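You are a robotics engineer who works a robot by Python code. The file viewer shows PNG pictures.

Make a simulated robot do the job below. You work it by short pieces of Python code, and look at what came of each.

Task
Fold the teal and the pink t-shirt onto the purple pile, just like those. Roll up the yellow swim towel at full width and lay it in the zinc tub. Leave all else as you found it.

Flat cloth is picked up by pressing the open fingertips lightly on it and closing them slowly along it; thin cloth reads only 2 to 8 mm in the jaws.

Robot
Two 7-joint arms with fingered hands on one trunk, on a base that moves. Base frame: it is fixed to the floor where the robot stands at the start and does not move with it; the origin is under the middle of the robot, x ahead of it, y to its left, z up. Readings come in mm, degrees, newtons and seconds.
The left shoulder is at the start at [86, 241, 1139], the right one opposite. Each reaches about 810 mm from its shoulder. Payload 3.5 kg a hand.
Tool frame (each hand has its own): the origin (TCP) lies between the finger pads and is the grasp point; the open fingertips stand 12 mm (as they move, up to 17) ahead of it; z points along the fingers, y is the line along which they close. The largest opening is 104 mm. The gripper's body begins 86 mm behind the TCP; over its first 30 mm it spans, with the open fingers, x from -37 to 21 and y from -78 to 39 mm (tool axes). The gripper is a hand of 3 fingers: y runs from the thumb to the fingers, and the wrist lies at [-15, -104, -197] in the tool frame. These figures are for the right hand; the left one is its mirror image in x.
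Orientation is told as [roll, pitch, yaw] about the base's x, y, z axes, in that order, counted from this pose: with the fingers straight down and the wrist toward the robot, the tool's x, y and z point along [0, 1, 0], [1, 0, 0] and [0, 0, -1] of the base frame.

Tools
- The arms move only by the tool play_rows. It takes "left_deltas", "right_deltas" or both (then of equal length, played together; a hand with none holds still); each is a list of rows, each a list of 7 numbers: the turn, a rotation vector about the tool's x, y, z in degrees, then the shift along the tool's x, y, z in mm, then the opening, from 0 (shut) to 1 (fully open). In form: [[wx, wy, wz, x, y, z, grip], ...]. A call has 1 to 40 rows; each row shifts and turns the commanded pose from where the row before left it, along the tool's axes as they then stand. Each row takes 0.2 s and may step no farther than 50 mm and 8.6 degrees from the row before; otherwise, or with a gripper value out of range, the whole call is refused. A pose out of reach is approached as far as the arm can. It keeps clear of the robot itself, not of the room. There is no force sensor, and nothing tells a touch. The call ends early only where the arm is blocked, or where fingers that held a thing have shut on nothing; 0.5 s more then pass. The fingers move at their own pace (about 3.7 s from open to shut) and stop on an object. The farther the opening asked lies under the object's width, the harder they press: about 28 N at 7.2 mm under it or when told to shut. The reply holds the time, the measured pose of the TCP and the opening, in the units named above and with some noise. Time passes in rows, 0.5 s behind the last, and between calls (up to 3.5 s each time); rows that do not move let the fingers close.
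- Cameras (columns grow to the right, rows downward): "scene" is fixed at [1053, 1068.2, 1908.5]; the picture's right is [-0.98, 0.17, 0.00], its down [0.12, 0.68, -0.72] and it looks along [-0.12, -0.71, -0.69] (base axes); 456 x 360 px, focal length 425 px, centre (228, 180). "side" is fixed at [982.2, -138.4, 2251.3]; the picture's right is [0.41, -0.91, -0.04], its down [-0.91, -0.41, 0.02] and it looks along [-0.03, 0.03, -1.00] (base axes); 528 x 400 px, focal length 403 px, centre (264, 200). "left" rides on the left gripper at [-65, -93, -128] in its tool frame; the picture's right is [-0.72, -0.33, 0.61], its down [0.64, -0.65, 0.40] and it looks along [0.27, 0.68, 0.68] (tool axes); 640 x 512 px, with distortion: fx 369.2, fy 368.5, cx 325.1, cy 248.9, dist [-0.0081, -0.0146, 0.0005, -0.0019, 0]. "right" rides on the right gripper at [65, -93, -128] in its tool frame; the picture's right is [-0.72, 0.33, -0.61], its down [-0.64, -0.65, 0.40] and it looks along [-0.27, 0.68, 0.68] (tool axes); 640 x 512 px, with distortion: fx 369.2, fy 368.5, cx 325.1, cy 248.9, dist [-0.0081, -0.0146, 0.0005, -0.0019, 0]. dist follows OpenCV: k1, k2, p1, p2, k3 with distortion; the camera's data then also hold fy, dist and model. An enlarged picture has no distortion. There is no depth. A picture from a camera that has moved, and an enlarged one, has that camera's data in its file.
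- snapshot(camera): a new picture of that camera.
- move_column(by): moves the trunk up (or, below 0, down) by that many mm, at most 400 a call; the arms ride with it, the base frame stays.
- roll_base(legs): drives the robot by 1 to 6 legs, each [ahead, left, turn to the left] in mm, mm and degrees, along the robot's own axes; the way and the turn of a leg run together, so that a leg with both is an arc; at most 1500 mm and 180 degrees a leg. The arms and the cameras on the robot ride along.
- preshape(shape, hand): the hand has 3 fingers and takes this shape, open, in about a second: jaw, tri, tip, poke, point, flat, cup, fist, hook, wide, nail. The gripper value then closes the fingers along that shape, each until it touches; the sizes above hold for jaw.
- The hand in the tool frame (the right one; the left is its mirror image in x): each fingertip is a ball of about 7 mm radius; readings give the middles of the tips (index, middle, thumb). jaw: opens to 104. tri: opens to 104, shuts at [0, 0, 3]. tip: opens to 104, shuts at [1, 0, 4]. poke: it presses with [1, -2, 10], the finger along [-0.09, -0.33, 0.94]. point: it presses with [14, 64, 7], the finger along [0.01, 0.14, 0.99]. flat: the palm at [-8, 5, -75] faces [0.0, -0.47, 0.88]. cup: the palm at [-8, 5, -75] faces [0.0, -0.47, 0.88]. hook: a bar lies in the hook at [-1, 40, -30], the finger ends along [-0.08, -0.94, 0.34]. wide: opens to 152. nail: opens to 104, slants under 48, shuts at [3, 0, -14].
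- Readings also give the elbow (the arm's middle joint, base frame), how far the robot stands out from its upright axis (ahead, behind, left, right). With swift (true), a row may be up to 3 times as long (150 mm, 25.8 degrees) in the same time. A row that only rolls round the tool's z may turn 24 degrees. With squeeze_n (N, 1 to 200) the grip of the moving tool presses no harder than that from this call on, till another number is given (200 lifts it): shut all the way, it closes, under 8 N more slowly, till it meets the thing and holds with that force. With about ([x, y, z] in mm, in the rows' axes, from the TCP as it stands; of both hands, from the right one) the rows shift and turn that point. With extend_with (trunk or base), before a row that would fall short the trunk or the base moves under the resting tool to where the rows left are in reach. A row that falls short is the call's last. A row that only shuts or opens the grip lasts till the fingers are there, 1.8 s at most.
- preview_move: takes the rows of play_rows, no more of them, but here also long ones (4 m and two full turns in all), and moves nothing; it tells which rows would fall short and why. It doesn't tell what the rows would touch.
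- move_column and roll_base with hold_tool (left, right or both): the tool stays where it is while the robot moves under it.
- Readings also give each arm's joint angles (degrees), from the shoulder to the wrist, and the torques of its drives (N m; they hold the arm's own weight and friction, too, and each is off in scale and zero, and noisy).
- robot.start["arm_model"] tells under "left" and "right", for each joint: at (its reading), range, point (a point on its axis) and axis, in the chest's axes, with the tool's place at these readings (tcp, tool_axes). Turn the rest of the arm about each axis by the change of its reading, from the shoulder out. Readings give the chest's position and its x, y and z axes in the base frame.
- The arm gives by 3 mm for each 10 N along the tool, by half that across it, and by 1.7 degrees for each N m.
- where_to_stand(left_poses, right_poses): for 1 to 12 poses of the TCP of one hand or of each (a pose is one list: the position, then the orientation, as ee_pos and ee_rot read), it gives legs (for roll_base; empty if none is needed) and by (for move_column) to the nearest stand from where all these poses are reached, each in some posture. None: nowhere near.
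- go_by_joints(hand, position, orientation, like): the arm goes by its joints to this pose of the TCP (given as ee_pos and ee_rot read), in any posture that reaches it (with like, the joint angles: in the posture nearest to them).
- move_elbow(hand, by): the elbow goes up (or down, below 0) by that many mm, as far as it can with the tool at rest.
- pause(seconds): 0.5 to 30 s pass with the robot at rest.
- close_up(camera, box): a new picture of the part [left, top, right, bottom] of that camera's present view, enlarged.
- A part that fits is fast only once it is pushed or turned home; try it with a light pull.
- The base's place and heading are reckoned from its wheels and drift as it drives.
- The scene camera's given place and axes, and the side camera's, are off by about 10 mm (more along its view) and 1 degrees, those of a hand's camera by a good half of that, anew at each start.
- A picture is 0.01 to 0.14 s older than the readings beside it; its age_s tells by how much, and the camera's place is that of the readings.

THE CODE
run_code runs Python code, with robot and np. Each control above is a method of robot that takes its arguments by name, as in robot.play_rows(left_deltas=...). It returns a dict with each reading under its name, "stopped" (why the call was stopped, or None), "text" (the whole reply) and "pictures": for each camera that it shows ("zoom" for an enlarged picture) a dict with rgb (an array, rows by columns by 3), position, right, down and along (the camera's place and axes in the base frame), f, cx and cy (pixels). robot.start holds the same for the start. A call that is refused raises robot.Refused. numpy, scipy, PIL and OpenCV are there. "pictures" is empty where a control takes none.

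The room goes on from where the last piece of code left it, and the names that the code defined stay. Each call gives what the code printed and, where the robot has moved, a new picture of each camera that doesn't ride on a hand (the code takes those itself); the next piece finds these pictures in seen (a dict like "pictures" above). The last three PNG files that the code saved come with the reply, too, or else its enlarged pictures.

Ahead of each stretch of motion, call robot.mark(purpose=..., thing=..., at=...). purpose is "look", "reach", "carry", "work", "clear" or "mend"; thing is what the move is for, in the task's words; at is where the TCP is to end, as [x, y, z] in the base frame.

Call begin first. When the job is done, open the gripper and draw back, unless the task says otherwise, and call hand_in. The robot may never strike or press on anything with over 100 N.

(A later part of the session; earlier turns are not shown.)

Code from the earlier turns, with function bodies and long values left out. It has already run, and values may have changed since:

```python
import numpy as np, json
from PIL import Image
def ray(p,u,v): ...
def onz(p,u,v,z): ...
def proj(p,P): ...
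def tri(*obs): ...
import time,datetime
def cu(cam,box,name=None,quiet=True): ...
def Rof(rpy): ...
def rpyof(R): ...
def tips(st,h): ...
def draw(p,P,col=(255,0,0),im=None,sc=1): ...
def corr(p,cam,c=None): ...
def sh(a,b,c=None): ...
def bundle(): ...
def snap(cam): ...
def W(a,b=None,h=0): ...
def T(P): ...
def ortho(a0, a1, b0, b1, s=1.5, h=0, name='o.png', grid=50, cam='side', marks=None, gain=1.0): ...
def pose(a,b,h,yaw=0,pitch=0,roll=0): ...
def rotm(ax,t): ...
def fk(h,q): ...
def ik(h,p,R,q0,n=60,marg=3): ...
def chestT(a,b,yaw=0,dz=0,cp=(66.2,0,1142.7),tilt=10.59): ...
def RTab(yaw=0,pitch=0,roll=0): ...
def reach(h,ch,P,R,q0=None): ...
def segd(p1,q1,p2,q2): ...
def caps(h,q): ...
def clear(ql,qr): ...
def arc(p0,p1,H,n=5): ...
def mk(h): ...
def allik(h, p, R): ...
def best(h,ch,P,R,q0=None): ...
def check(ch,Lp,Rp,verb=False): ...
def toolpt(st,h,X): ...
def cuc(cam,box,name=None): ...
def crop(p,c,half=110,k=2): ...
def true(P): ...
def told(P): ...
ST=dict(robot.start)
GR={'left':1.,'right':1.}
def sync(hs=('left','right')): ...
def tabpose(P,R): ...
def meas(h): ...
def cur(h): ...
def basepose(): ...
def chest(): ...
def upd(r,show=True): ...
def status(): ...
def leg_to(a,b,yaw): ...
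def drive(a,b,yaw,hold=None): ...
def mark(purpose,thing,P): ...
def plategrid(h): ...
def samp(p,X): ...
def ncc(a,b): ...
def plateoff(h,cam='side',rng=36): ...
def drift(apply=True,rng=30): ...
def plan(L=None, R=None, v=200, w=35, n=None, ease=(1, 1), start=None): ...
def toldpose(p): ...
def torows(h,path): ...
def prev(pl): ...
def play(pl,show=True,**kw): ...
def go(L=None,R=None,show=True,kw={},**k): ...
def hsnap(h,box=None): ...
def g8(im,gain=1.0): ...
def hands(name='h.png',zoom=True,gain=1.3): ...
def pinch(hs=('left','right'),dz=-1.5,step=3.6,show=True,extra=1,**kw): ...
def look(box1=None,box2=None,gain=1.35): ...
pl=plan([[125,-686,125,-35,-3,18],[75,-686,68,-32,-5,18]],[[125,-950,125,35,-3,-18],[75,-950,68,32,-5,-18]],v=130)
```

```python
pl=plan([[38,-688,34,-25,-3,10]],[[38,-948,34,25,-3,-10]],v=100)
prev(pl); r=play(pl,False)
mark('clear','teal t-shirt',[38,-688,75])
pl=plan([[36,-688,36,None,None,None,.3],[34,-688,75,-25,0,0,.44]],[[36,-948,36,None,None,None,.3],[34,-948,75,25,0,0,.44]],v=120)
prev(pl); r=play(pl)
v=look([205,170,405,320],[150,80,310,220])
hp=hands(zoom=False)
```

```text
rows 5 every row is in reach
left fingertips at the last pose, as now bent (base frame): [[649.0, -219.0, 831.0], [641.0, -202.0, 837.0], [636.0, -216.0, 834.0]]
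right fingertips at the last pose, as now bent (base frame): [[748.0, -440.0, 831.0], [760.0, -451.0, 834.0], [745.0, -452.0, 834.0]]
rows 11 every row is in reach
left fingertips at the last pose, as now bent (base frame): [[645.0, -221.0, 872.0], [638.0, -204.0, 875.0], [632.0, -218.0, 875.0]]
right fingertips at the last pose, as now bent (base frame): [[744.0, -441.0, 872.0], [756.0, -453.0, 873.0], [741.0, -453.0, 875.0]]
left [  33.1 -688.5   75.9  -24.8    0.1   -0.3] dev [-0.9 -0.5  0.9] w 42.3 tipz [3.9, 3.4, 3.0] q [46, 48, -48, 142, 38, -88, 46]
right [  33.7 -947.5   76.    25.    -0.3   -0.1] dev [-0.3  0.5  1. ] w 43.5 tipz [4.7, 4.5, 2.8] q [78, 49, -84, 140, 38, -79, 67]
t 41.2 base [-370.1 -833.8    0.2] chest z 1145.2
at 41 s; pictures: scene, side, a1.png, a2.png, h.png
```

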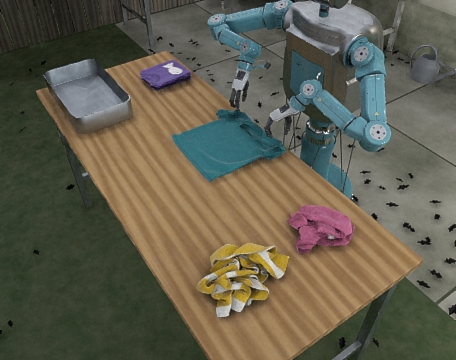

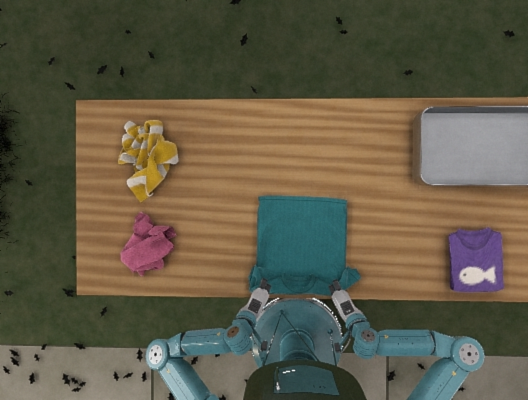

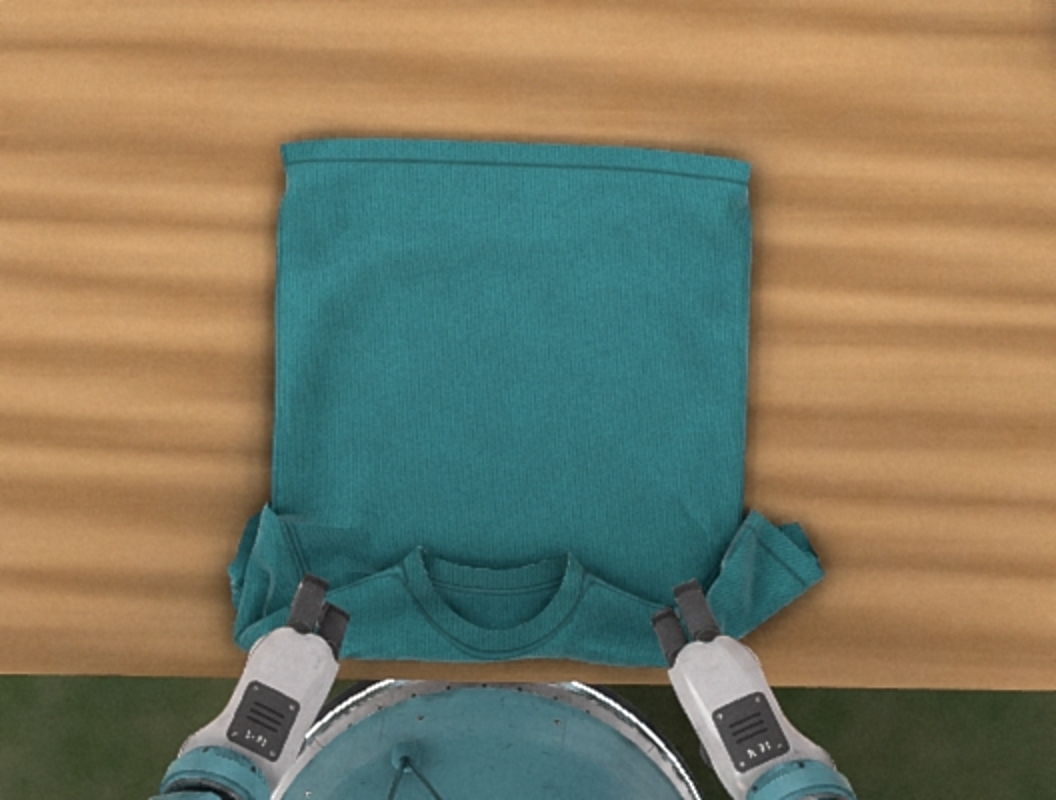

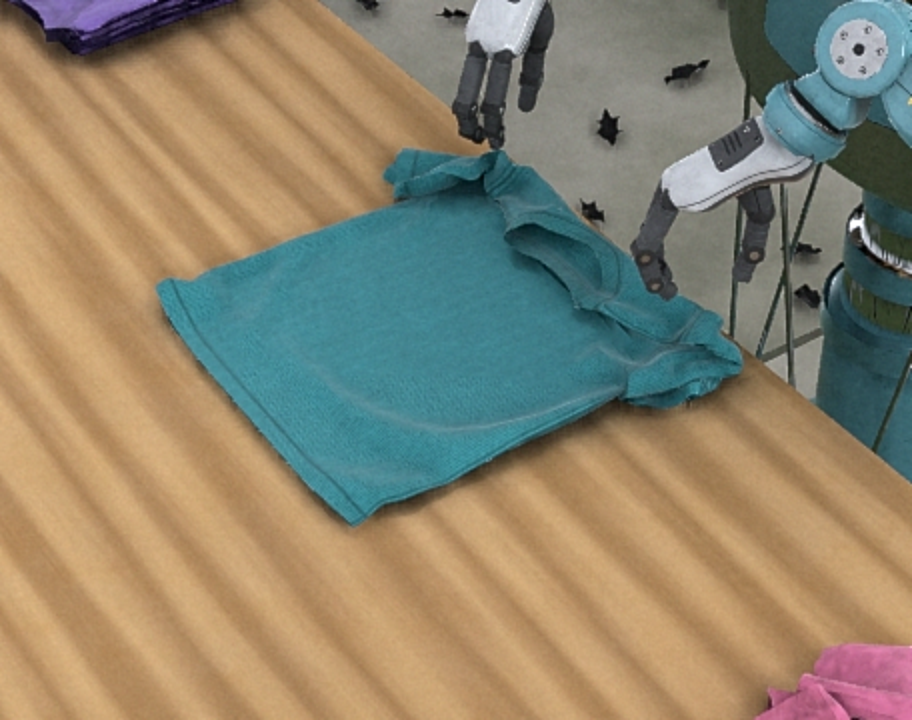

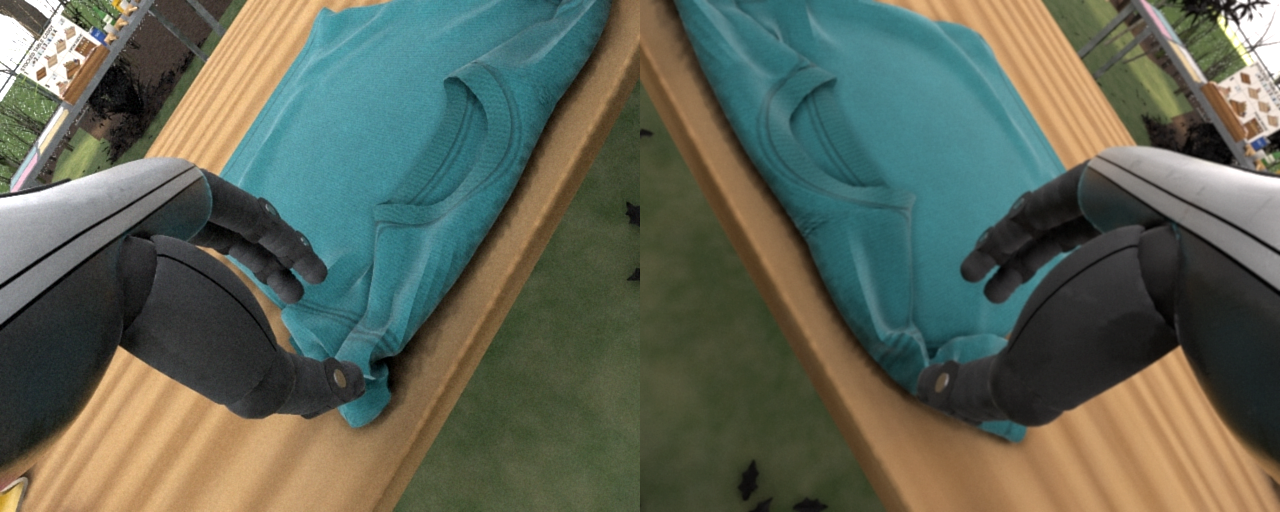

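```python
drift(rng=14)
hp=hands(zoom=False)
for nm,ob in {'neckL':[(hp['left'],376,206),(hp['right'],196,78)],'neckR':[(hp['left'],446,80),(hp['right'],275,197)]}.items():
    X,r_=tri(*ob); print(nm,T(X),r_)
print(T(tri((hp['left'],376,206),(v['side'],420/2,546/2))[0]),T(tri((hp['right'],275,197),(v['side'],570/2,553/2))[0]))
_=ortho(-30,400,-1090,-580,s=2,h=8,name='a1.png',grid=20,gain=1.4)
a=hsnap('left',[230,130,480,460]);b=hsnap('right',[160,130,410,460])
Image.fromarray(np.hstack([g8(a['rgb'],1.3),g8(b['rgb'],1.3)])).save('a2.png')
```

```text
left offset (a,b) [1.2 1.7] ncc 0.82
right offset (a,b) [0.9 0. ] ncc 0.97
turn -0.05 base [-369.  -832.7    0.2]
neckL [  95.8 -765.6   20.3] [0.5, 0.5]
neckR [  96.5 -867.5   25.3] [0.7, 0.7]
[  95.9 -767.    19.1] [  94.4 -868.3   28.5]
at 41 s; pictures: h.png, a1.png, a2.png
```

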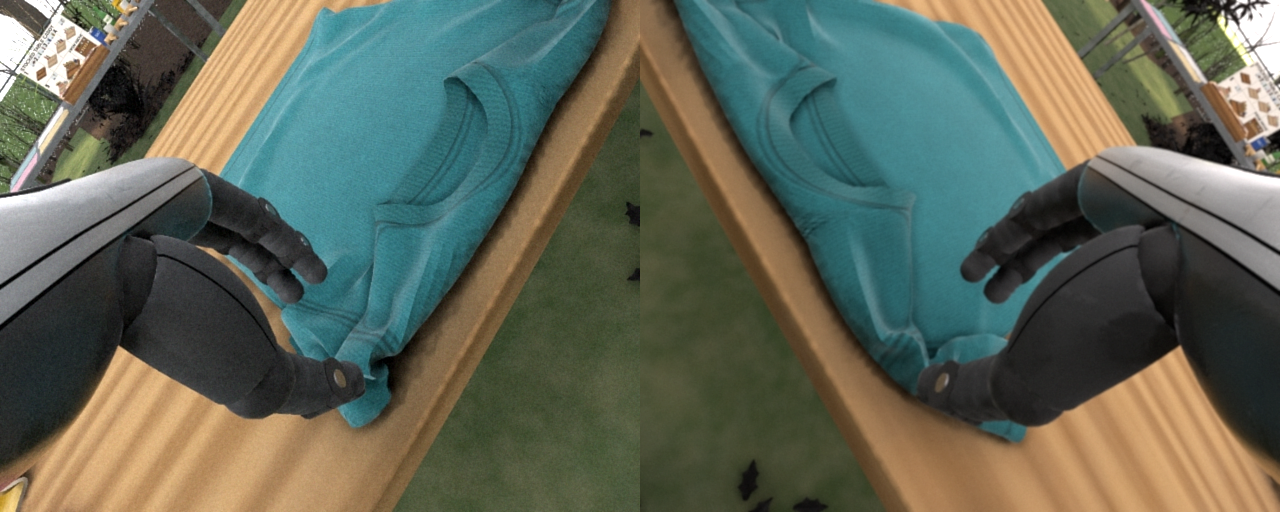

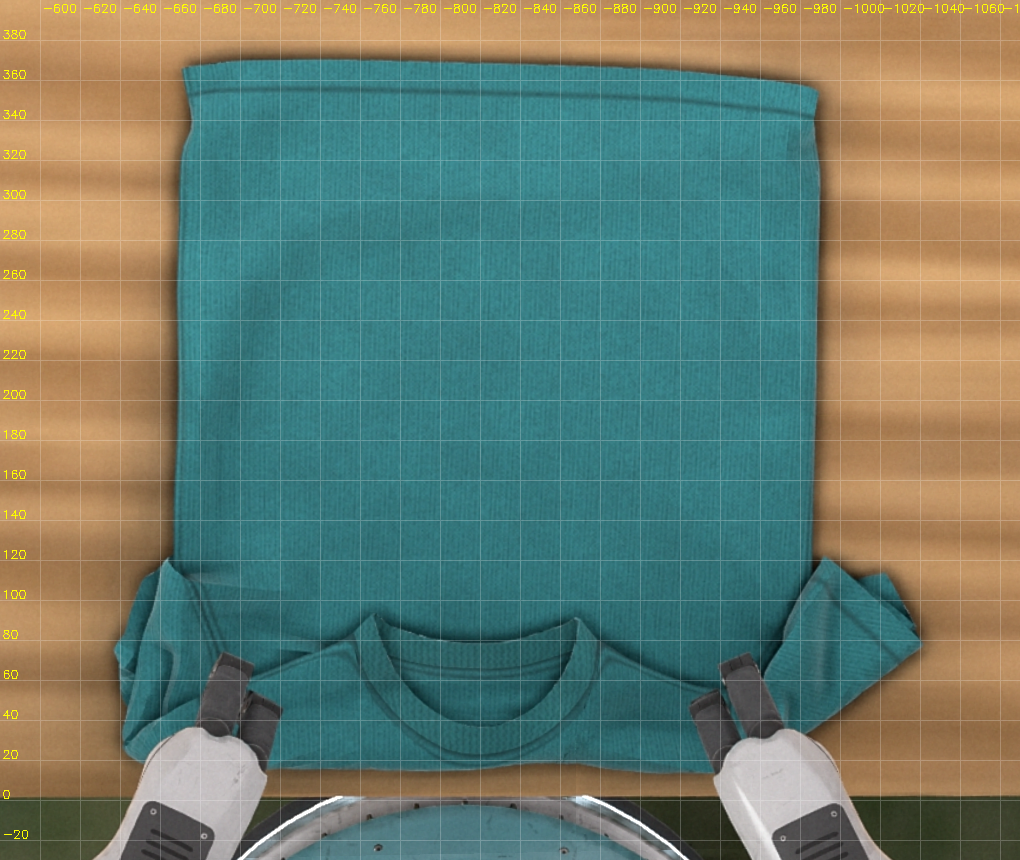

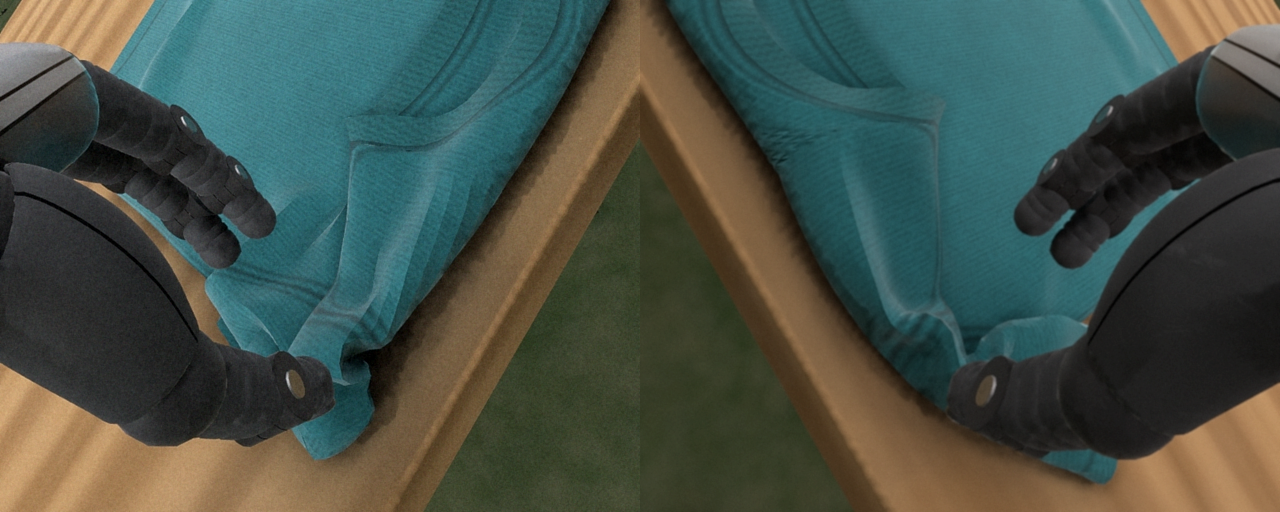

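```python
ch=chest()
for a,hh,yw,pit,rl in [(66,18,28,0,0),(20,60,35,10,0),(-35,25,35,15,0),(-35,25,35,25,0),(-35,25,45,20,0),(-35,25,45,20,10),(-20,35,45,20,0)]:
    print((a,hh,yw,pit,rl),check(ch,[[a,-742,hh,-yw,pit,-rl]],[[a,-892,hh,yw,pit,rl]]))
pl=plan([[55,-725,55,-22,0,0,.44],[66,-741,30,-20],[66,-741,18]],[[55,-910,55,22,0,0,.44],[66,-893,30,20],[66,-893,18]],v=100)
prev(pl)
```

```text
(66, 18, 28, 0, 0) (0, 29, 72, 125, 127)
(20, 60, 35, 10, 0) (0, 15, 65, 130, 133)
(-35, 25, 35, 15, 0) (0, 18, 56, 134, 137)
(-35, 25, 35, 25, 0) (0, 16, 28, 126, 130)
(-35, 25, 45, 20, 0) (0, 17, 45, 129, 133)
(-35, 25, 45, 20, 10) (0, 17, 66, 127, 130)
(-20, 35, 45, 20, 0) (0, 18, 45, 127, 131)
rows 7 every row is in reach
left fingertips at the last pose, as now bent (base frame): [[715.0, -255.0, 816.0], [713.0, -238.0, 816.0], [655.0, -255.0, 817.0]]
right fingertips at the last pose, as now bent (base frame): [[766.0, -364.0, 815.0], [779.0, -377.0, 815.0], [727.0, -411.0, 816.0]]
at 41 s; pictures: scene, side
```

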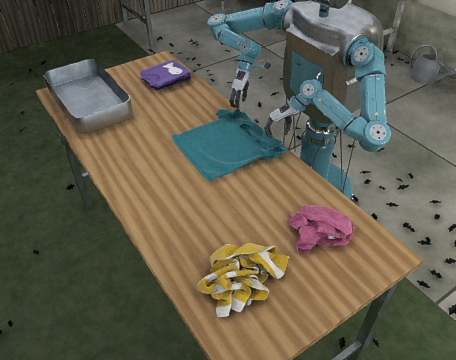

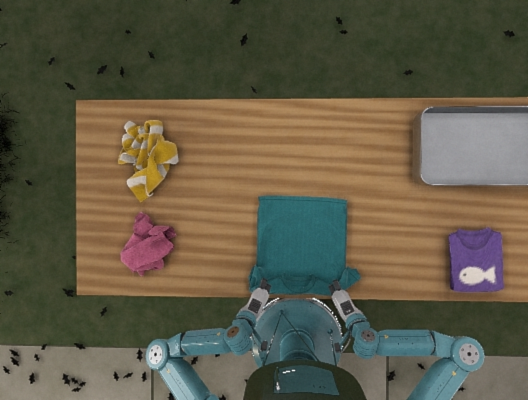

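```python
mark('mend','teal t-shirt',[66,-733,18])
pl=plan([[58,-722,55,-14,0,0,.33],[66,-733,33,-10,0,0,.3],[66,-733,18]],[[58,-912,55,14,0,0,.33],[66,-901,33,10,0,0,.3],[66,-901,18]],v=100)
r=prev(pl)
if 'every row' in r['text']:
    play(pl); hp=hands()
```

```text
rows 7 every row is in reach
left fingertips at the last pose, as now bent (base frame): [[712.0, -243.0, 815.0], [707.0, -226.0, 815.0], [652.0, -252.0, 816.0]]
right fingertips at the last pose, as now bent (base frame): [[773.0, -375.0, 815.0], [784.0, -389.0, 815.0], [727.0, -415.0, 816.0]]
left [  65.5 -733.2   18.1  -10.1    0.     0. ] dev [-0.5 -0.2  0.1] w 31.2 tipz [4.2, 3.6, 3.1] q [44, 33, -58, 129, 17, -94, 57]
right [  65.2 -901.    18.1   10.2    0.2   -0.1] dev [-0.8 -0.   0.1] w 30.2 tipz [4.3, 4.1, 2.4] q [72, 33, -88, 126, 26, -88, 82]
t 42.9 base [-369.  -832.7    0.2] chest z 1145.6
at 43 s; pictures: scene, side, h.png
```

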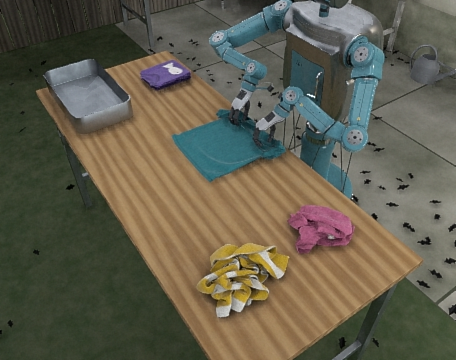

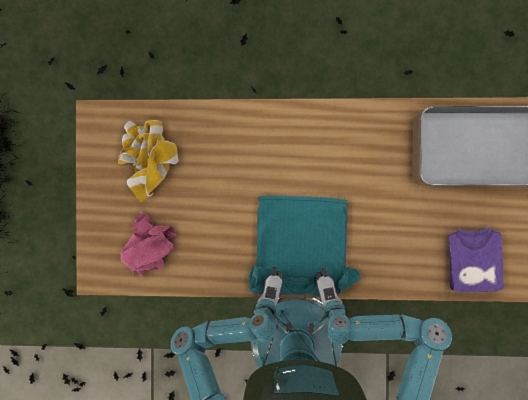

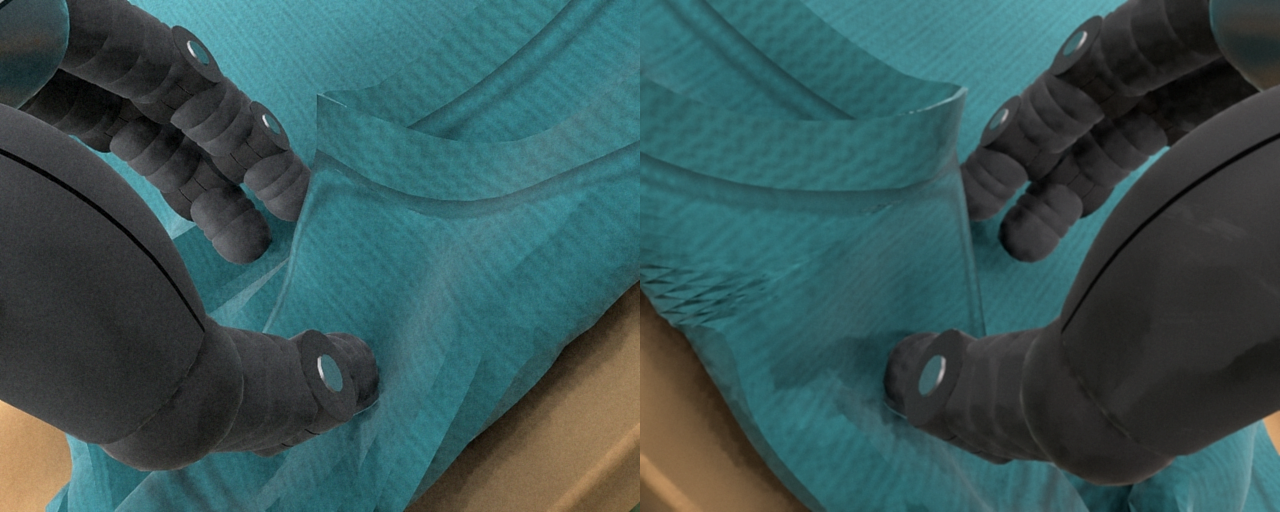

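```python
def pinch(hs=('left','right'),dz=0,step=3.6,show=True,extra=1,shift=None,**kw):
    N=int(max(GR[h] for h in hs)*104/step); pl={}
    for h in hs:
        c=cur(h); rows=[]; s_=np.zeros(6)
        if shift and h in shift: s_[:len(shift[h])]=shift[h]
        if dz: c[2]+=dz; rows.append(np.r_[c,GR[h]])
        for k in range(1,N+1): rows.append(np.r_[c+s_*k/N,GR[h]*(1-k/N)])
        rows+= [np.r_[c+s_,0]]*extra
        pl[h]=np.array(rows)
    return play(pl,show,**kw)
r=pinch(shift={'left':[-8,0],'right':[-8,0]},extra=0)
hp=hands()
```

```text
left [  57.3 -733.1   18.1  -10.1   -0.1   -0. ] dev [-0.7 -0.1  0.1] w 6.6 tipz [4.6, -1.0, -2.0] q [44, 33, -58, 131, 16, -94, 58]
right [  57.6 -901.    18.4   10.3    0.2   -0.1] dev [-0.4 -0.   0.4] w 5.5 tipz [1.4, 2.9, -0.9] q [72, 33, -88, 128, 26, -89, 82]
t 45.3 base [-369.  -832.7    0.2] chest z 1145.6
at 46 s; pictures: scene, side, h.png
```

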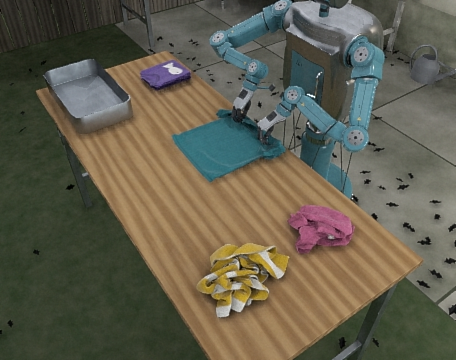

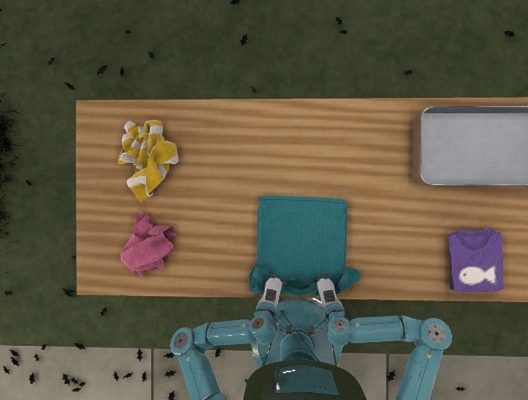

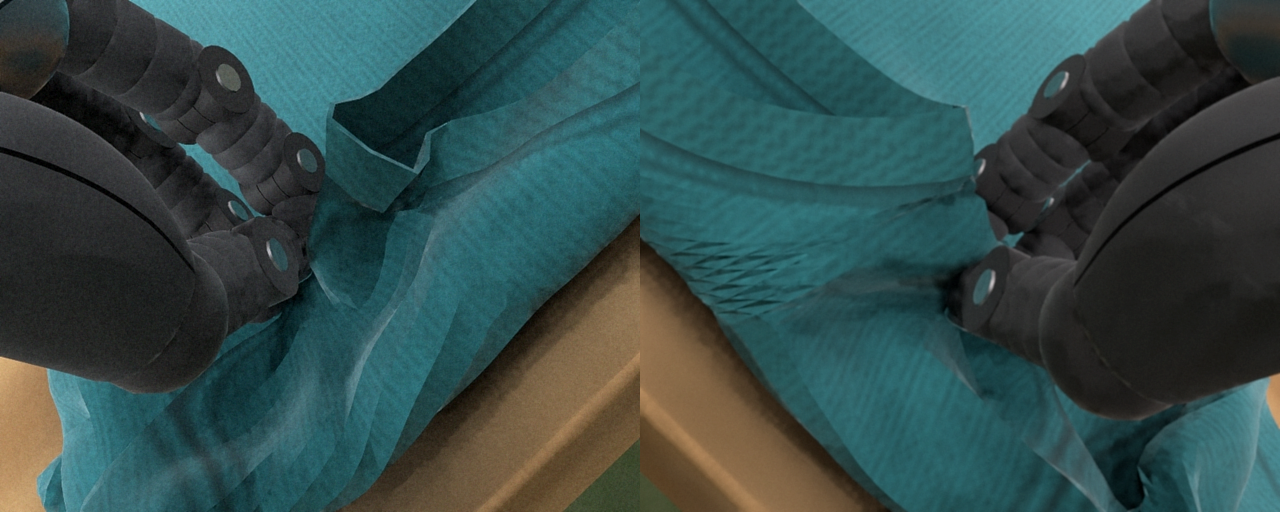

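```python
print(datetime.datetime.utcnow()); status()
mark('mend','teal t-shirt',[-42,-731,24])
pl=plan([[35,-732,58,-18,3],[-10,-731,55,-28,9],[-42,-731,24,-34,13]],[[35,-902,58,18,3],[-10,-903,55,28,9],[-42,-903,24,34,13]],v=110)
r=prev(pl)
if 'every row' in r['text']:
    play(pl); hp=hands(zoom=False); v=look([205,180,405,330],[150,80,310,220])
```

```text
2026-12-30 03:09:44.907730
left [  57.3 -733.1   18.1  -10.1   -0.1   -0. ] dev [-0.7 -0.1  0.1] w 6.6 tipz [4.6, -1.0, -2.0] q [44, 33, -58, 131, 16, -94, 58]
right [  57.6 -901.    18.4   10.3    0.2   -0.1] dev [-0.4 -0.   0.4] w 5.5 tipz [1.4, 2.9, -0.9] q [72, 33, -88, 128, 26, -89, 82]
t 45.3 base [-369.  -832.7    0.2] chest z 1145.6
rows 9 every row is in reach
left fingertips at the last pose, as now bent (base frame): [[585.0, -296.0, 821.0], [585.0, -277.0, 821.0], [593.0, -289.0, 824.0]]
right fingertips at the last pose, as now bent (base frame): [[652.0, -437.0, 821.0], [670.0, -445.0, 820.0], [657.0, -447.0, 825.0]]
STOPPED: stopped in row 4 (left hand): the held thing left the tool; the commanded pose is now the measured one 
 time: 47.8
left_ee_pos: [652.4, -256.8, 858.9]
left_ee_rot: [-0.1, 3.0, 7.4]
left_grip_width: 0.0
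left_shape: jaw
left_fingertips: [[-6.7, 2.0, 4.5], [12.4, -7.0, -0.5], [0.9, 10.6, -1.9]]
left_joint angles: [48.3, 34.5, -55.2, 137.1, 28.5, -99.5, 53.8]
left_joint torques: [7.93, 1.59, 3.91, 2.38, -0.33, 0.34, 0.09]
left_elbow: [396.0, -56.0, 945.0]
right_ee_pos: [725.2, -410.6, 858.5]
right_ee_rot: [0.0, 2.9, 42.9]
right_grip_width: 1.4
right_shape: jaw
right_fingertips: [[7.2, 4.6, 2.6], [-13.7, 8.8, 3.5], [-3.8, -1.5, -0.5]]
right_joint angles: [75.5, 35.0, -84.1, 133.9, 35.9, -90.1, 76.4]

left [  34.4 -732.    57.9  -17.7    3.    -0.1] dev [76.4 -1.  33.9] w 0.0 tipz [4.5, -0.5, -1.9] q [48, 34, -55, 137, 28, -100, 54]
right [  35.1 -902.2   57.5   17.8    2.9   -0. ] dev [77.1  0.8 33.5] w 1.4 tipz [2.6, 3.5, -0.5] q [76, 35, -84, 134, 36, -90, 76]
t 47.8 base [-369.  -832.7    0.2] chest z 1145.4
Traceback (most recent call last):
  File "code37", line 7, in <module>
    play(pl); hp=hands(zoom=False); v=look([205,180,405,330],[150,80,310,220])
    ~~~~^^^^
  File "code22", line 40, in play
    status(); sync(list(pl)); raise RuntimeError('stopped')
                              ^^^^^^^^^^^^^^^^^^^^^^^^^^^^^
RuntimeError: stopped
at 48 s; pictures: scene, side
```

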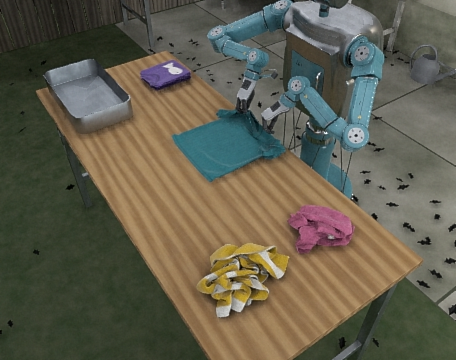

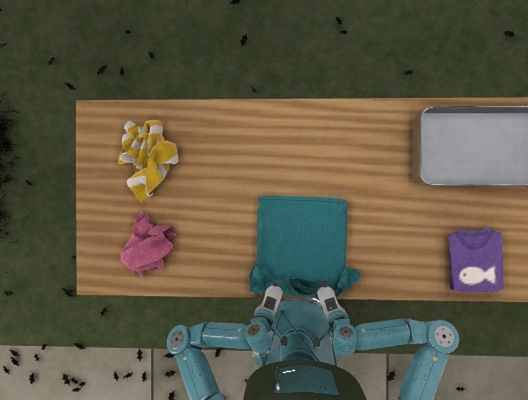

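```python
hp=hands(); v=look([235,230,375,325],[195,90,305,180])
print(ST['left_fingertips'],ST['right_fingertips'])
```

```text
[[-6.7, 2.0, 4.5], [12.4, -7.0, -0.5], [0.9, 10.6, -1.9]] [[7.2, 4.6, 2.6], [-13.7, 8.8, 3.5], [-3.8, -1.5, -0.5]]
at 48 s; pictures: h.png, a1.png, a2.png
```

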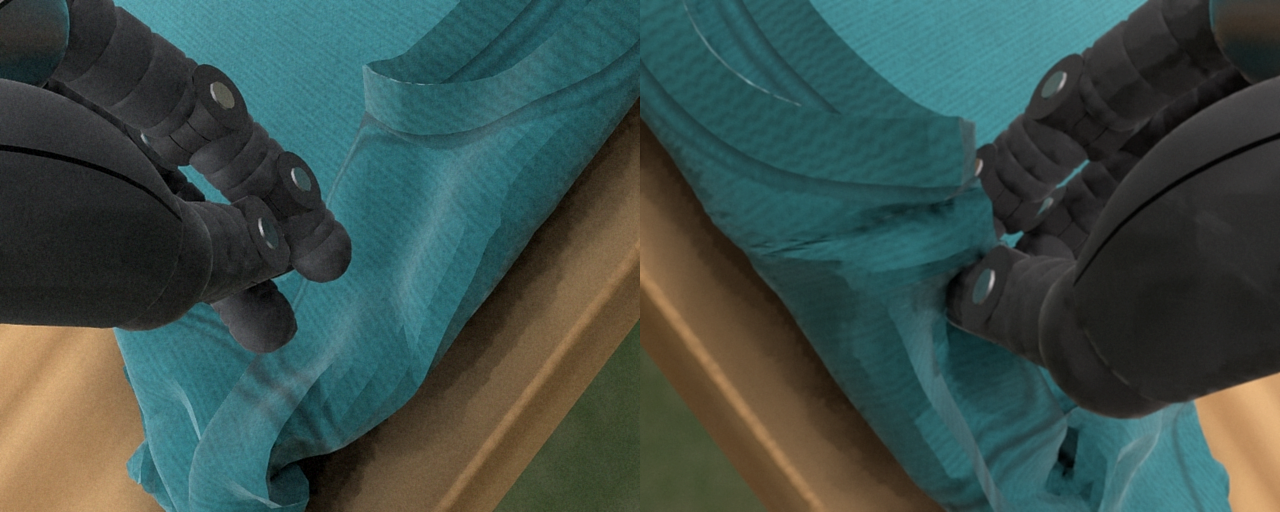

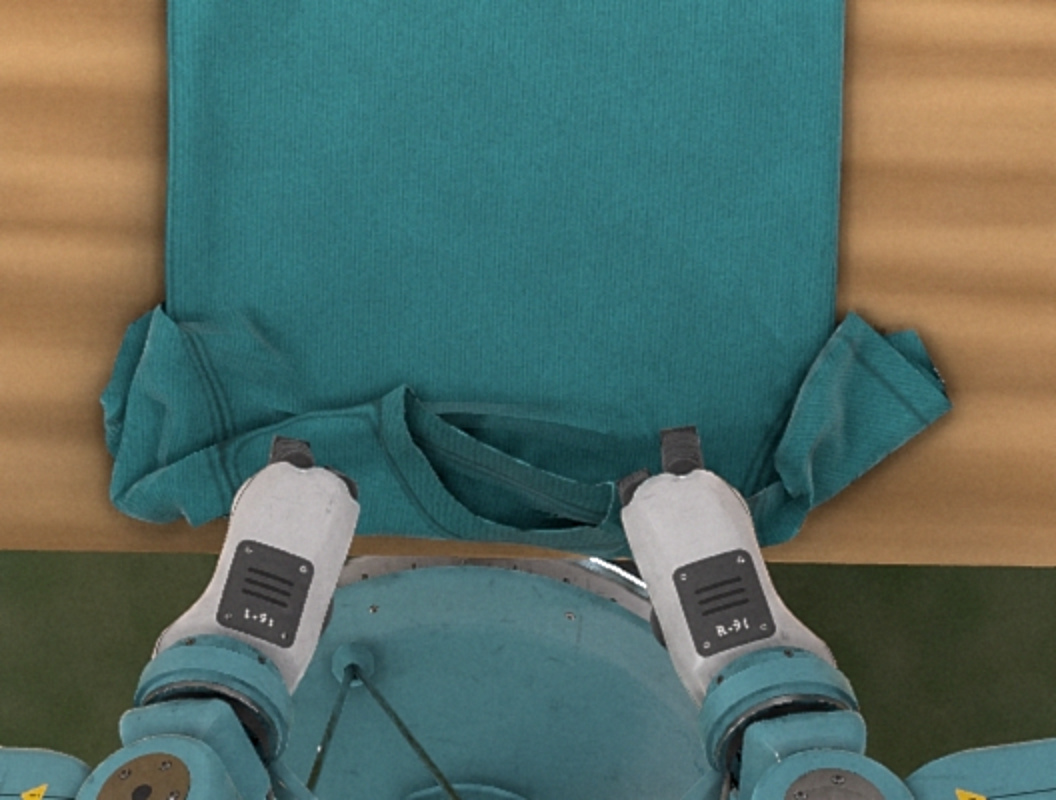

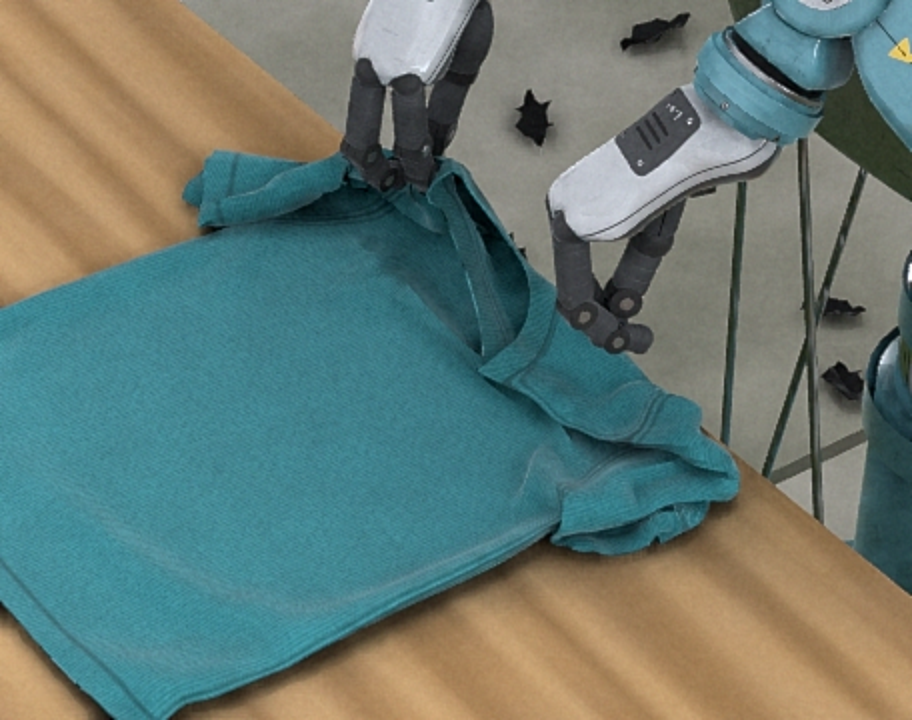

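```python
_=ortho(-20,140,-940,-620,s=3,h=22,name='a1.png',grid=20,gain=1.4)
mark('mend','teal t-shirt',[62,-738,17])
pl=plan([[45,-735,58,-12,0,0,.22],[64,-738,42,-8,0,0,.34],[64,-738,17]],None,v=90)
r=prev(pl)
if 'every row' in r['text']:
    play(pl); hp=hands(); print(ST['left_fingertips'])
```

```text
rows 10 every row is in reach
left fingertips at the last pose, as now bent (base frame): [[687.0, -257.0, 816.0], [675.0, -240.0, 819.0], [692.0, -246.0, 820.0]]
left [  64.  -738.2   17.3   -8.1    0.1    0.1] dev [-0.  -0.2  0.3] w 36.3 tipz [4.2, 4.1, 3.3] q [45, 31, -59, 129, 15, -96, 59]
right [  34.9 -902.1   57.4   17.8    2.9    0.1] dev [-0.2  0.1 -0.1] w 1.4 tipz [2.6, 3.5, -0.5] q [76, 35, -84, 134, 36, -90, 76]
t 50.5 base [-369.  -832.7    0.2] chest z 1145.5
[[-5.8, 24.2, 4.2], [12.0, 25.4, 4.1], [0.0, -25.8, 3.3]]
at 51 s; pictures: scene, side, a1.png, h.png
```

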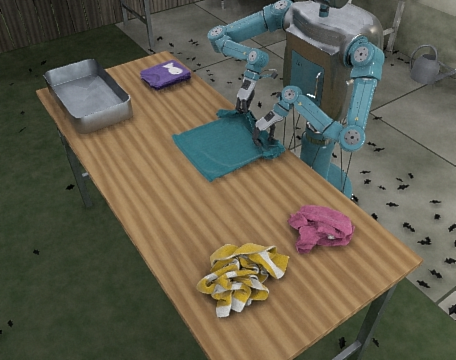

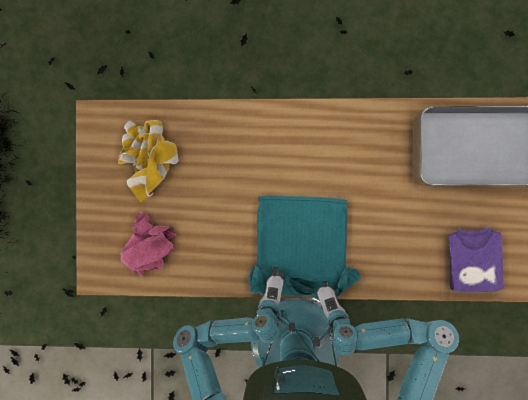

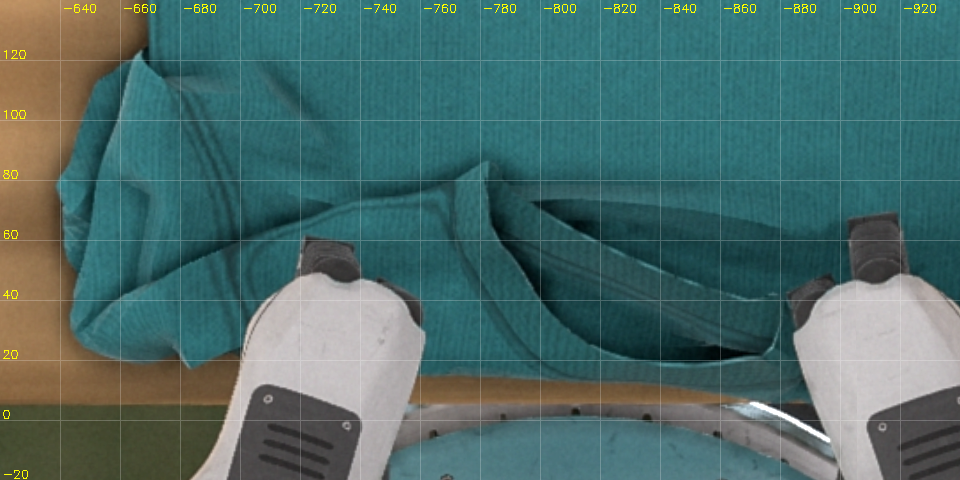

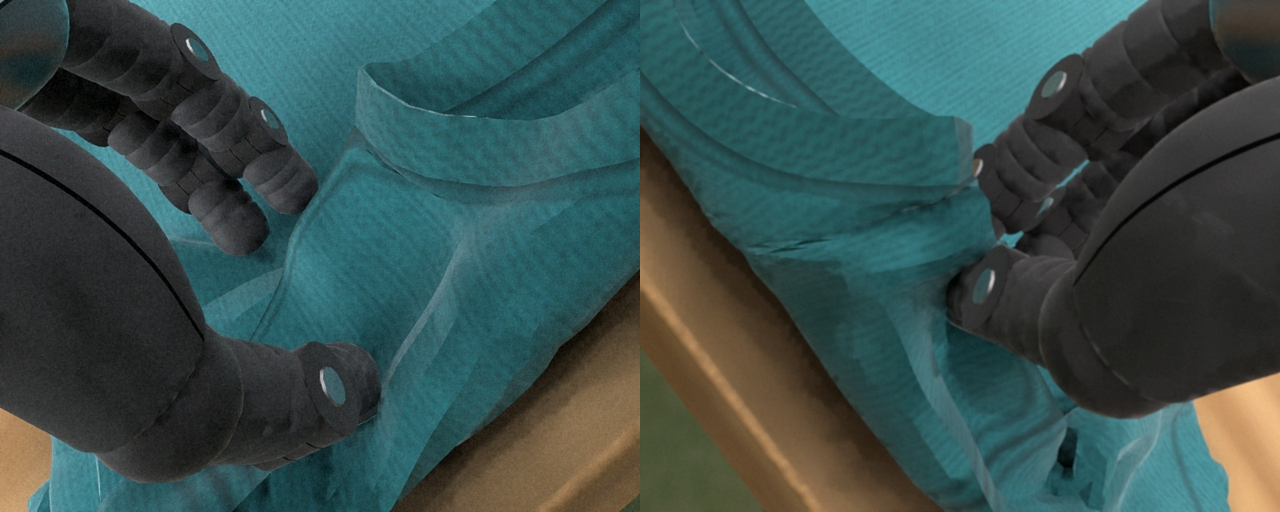

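```python
r=pinch(('left',),shift={'left':[-7,0]},extra=0,squeeze_n=9)
print(ST['left_fingertips']); hp=hands()
```

```text
left [  56.6 -737.7   17.1   -8.1    0.     0.1] dev [-0.4  0.3  0.1] w 8.8 tipz [2.1, 1.3, 0.6] q [44, 32, -59, 130, 15, -96, 60]
right [  34.9 -902.1   57.4   17.8    2.9    0.1] dev [-0.2  0.1 -0.1] w 1.4 tipz [2.6, 3.5, -0.5] q [76, 35, -84, 134, 36, -90, 76]
t 53.4 base [-369.  -832.7    0.2] chest z 1145.5
[[-5.9, 7.9, 2.1], [11.6, 9.1, 1.3], [-0.9, -6.1, 0.6]]
at 53 s; pictures: scene, side, h.png
```

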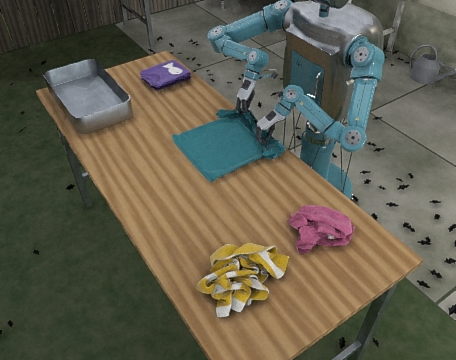

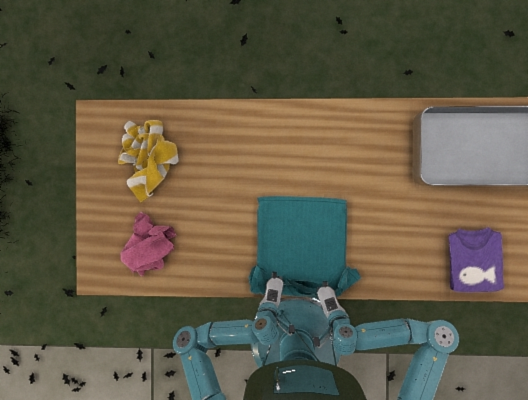

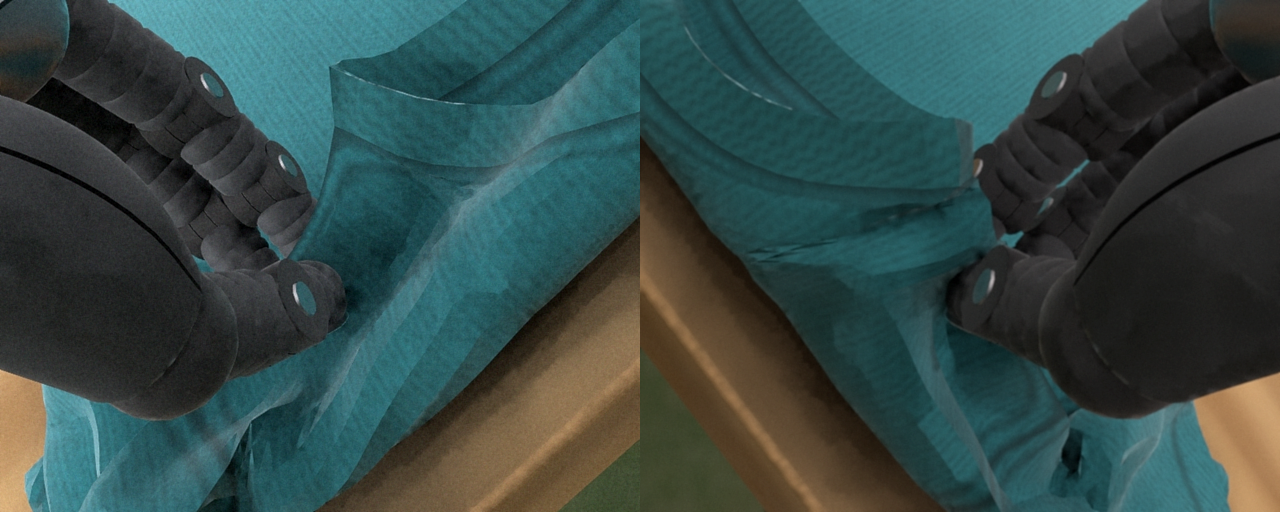

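```python
mark('mend','teal t-shirt',[-45,-736,24])
pl=plan([[32,-737,56,-16,3],[-10,-736,55,-26,9],[-46,-735,24,-32,14]],[[28,-902,58,19,4],[-10,-902,55,28,9],[-46,-902,24,34,14]],v=100)
r=prev(pl)
if 'every row' in r['text']:
    play(pl,squeeze_n=9); hp=hands(zoom=False); v=look([205,180,405,330],[150,80,310,220])
```

```text
rows 9 every row is in reach
left fingertips at the last pose, as now bent (base frame): [[587.0, -301.0, 820.0], [590.0, -284.0, 821.0], [574.0, -294.0, 825.0]]
right fingertips at the last pose, as now bent (base frame): [[648.0, -438.0, 821.0], [666.0, -446.0, 820.0], [653.0, -448.0, 826.0]]
left [ -46.2 -735.1   23.8  -31.9   13.9   -0.1] dev [-0.2 -0.1 -0.2] w 8.3 tipz [2.1, 2.5, 0.6] q [44, 36, -60, 141, 35, -101, 47]
right [ -46.3 -902.3   24.8   34.    14.    -0. ] dev [-0.3 -0.3  0.8] w 0.0 tipz [3.9, 4.1, 0.6] q [72, 35, -88, 138, 43, -88, 66]
t 55.8 base [-369.  -832.7    0.2] chest z 1145.5
at 56 s; pictures: scene, side, h.png, a1.png, a2.png
```

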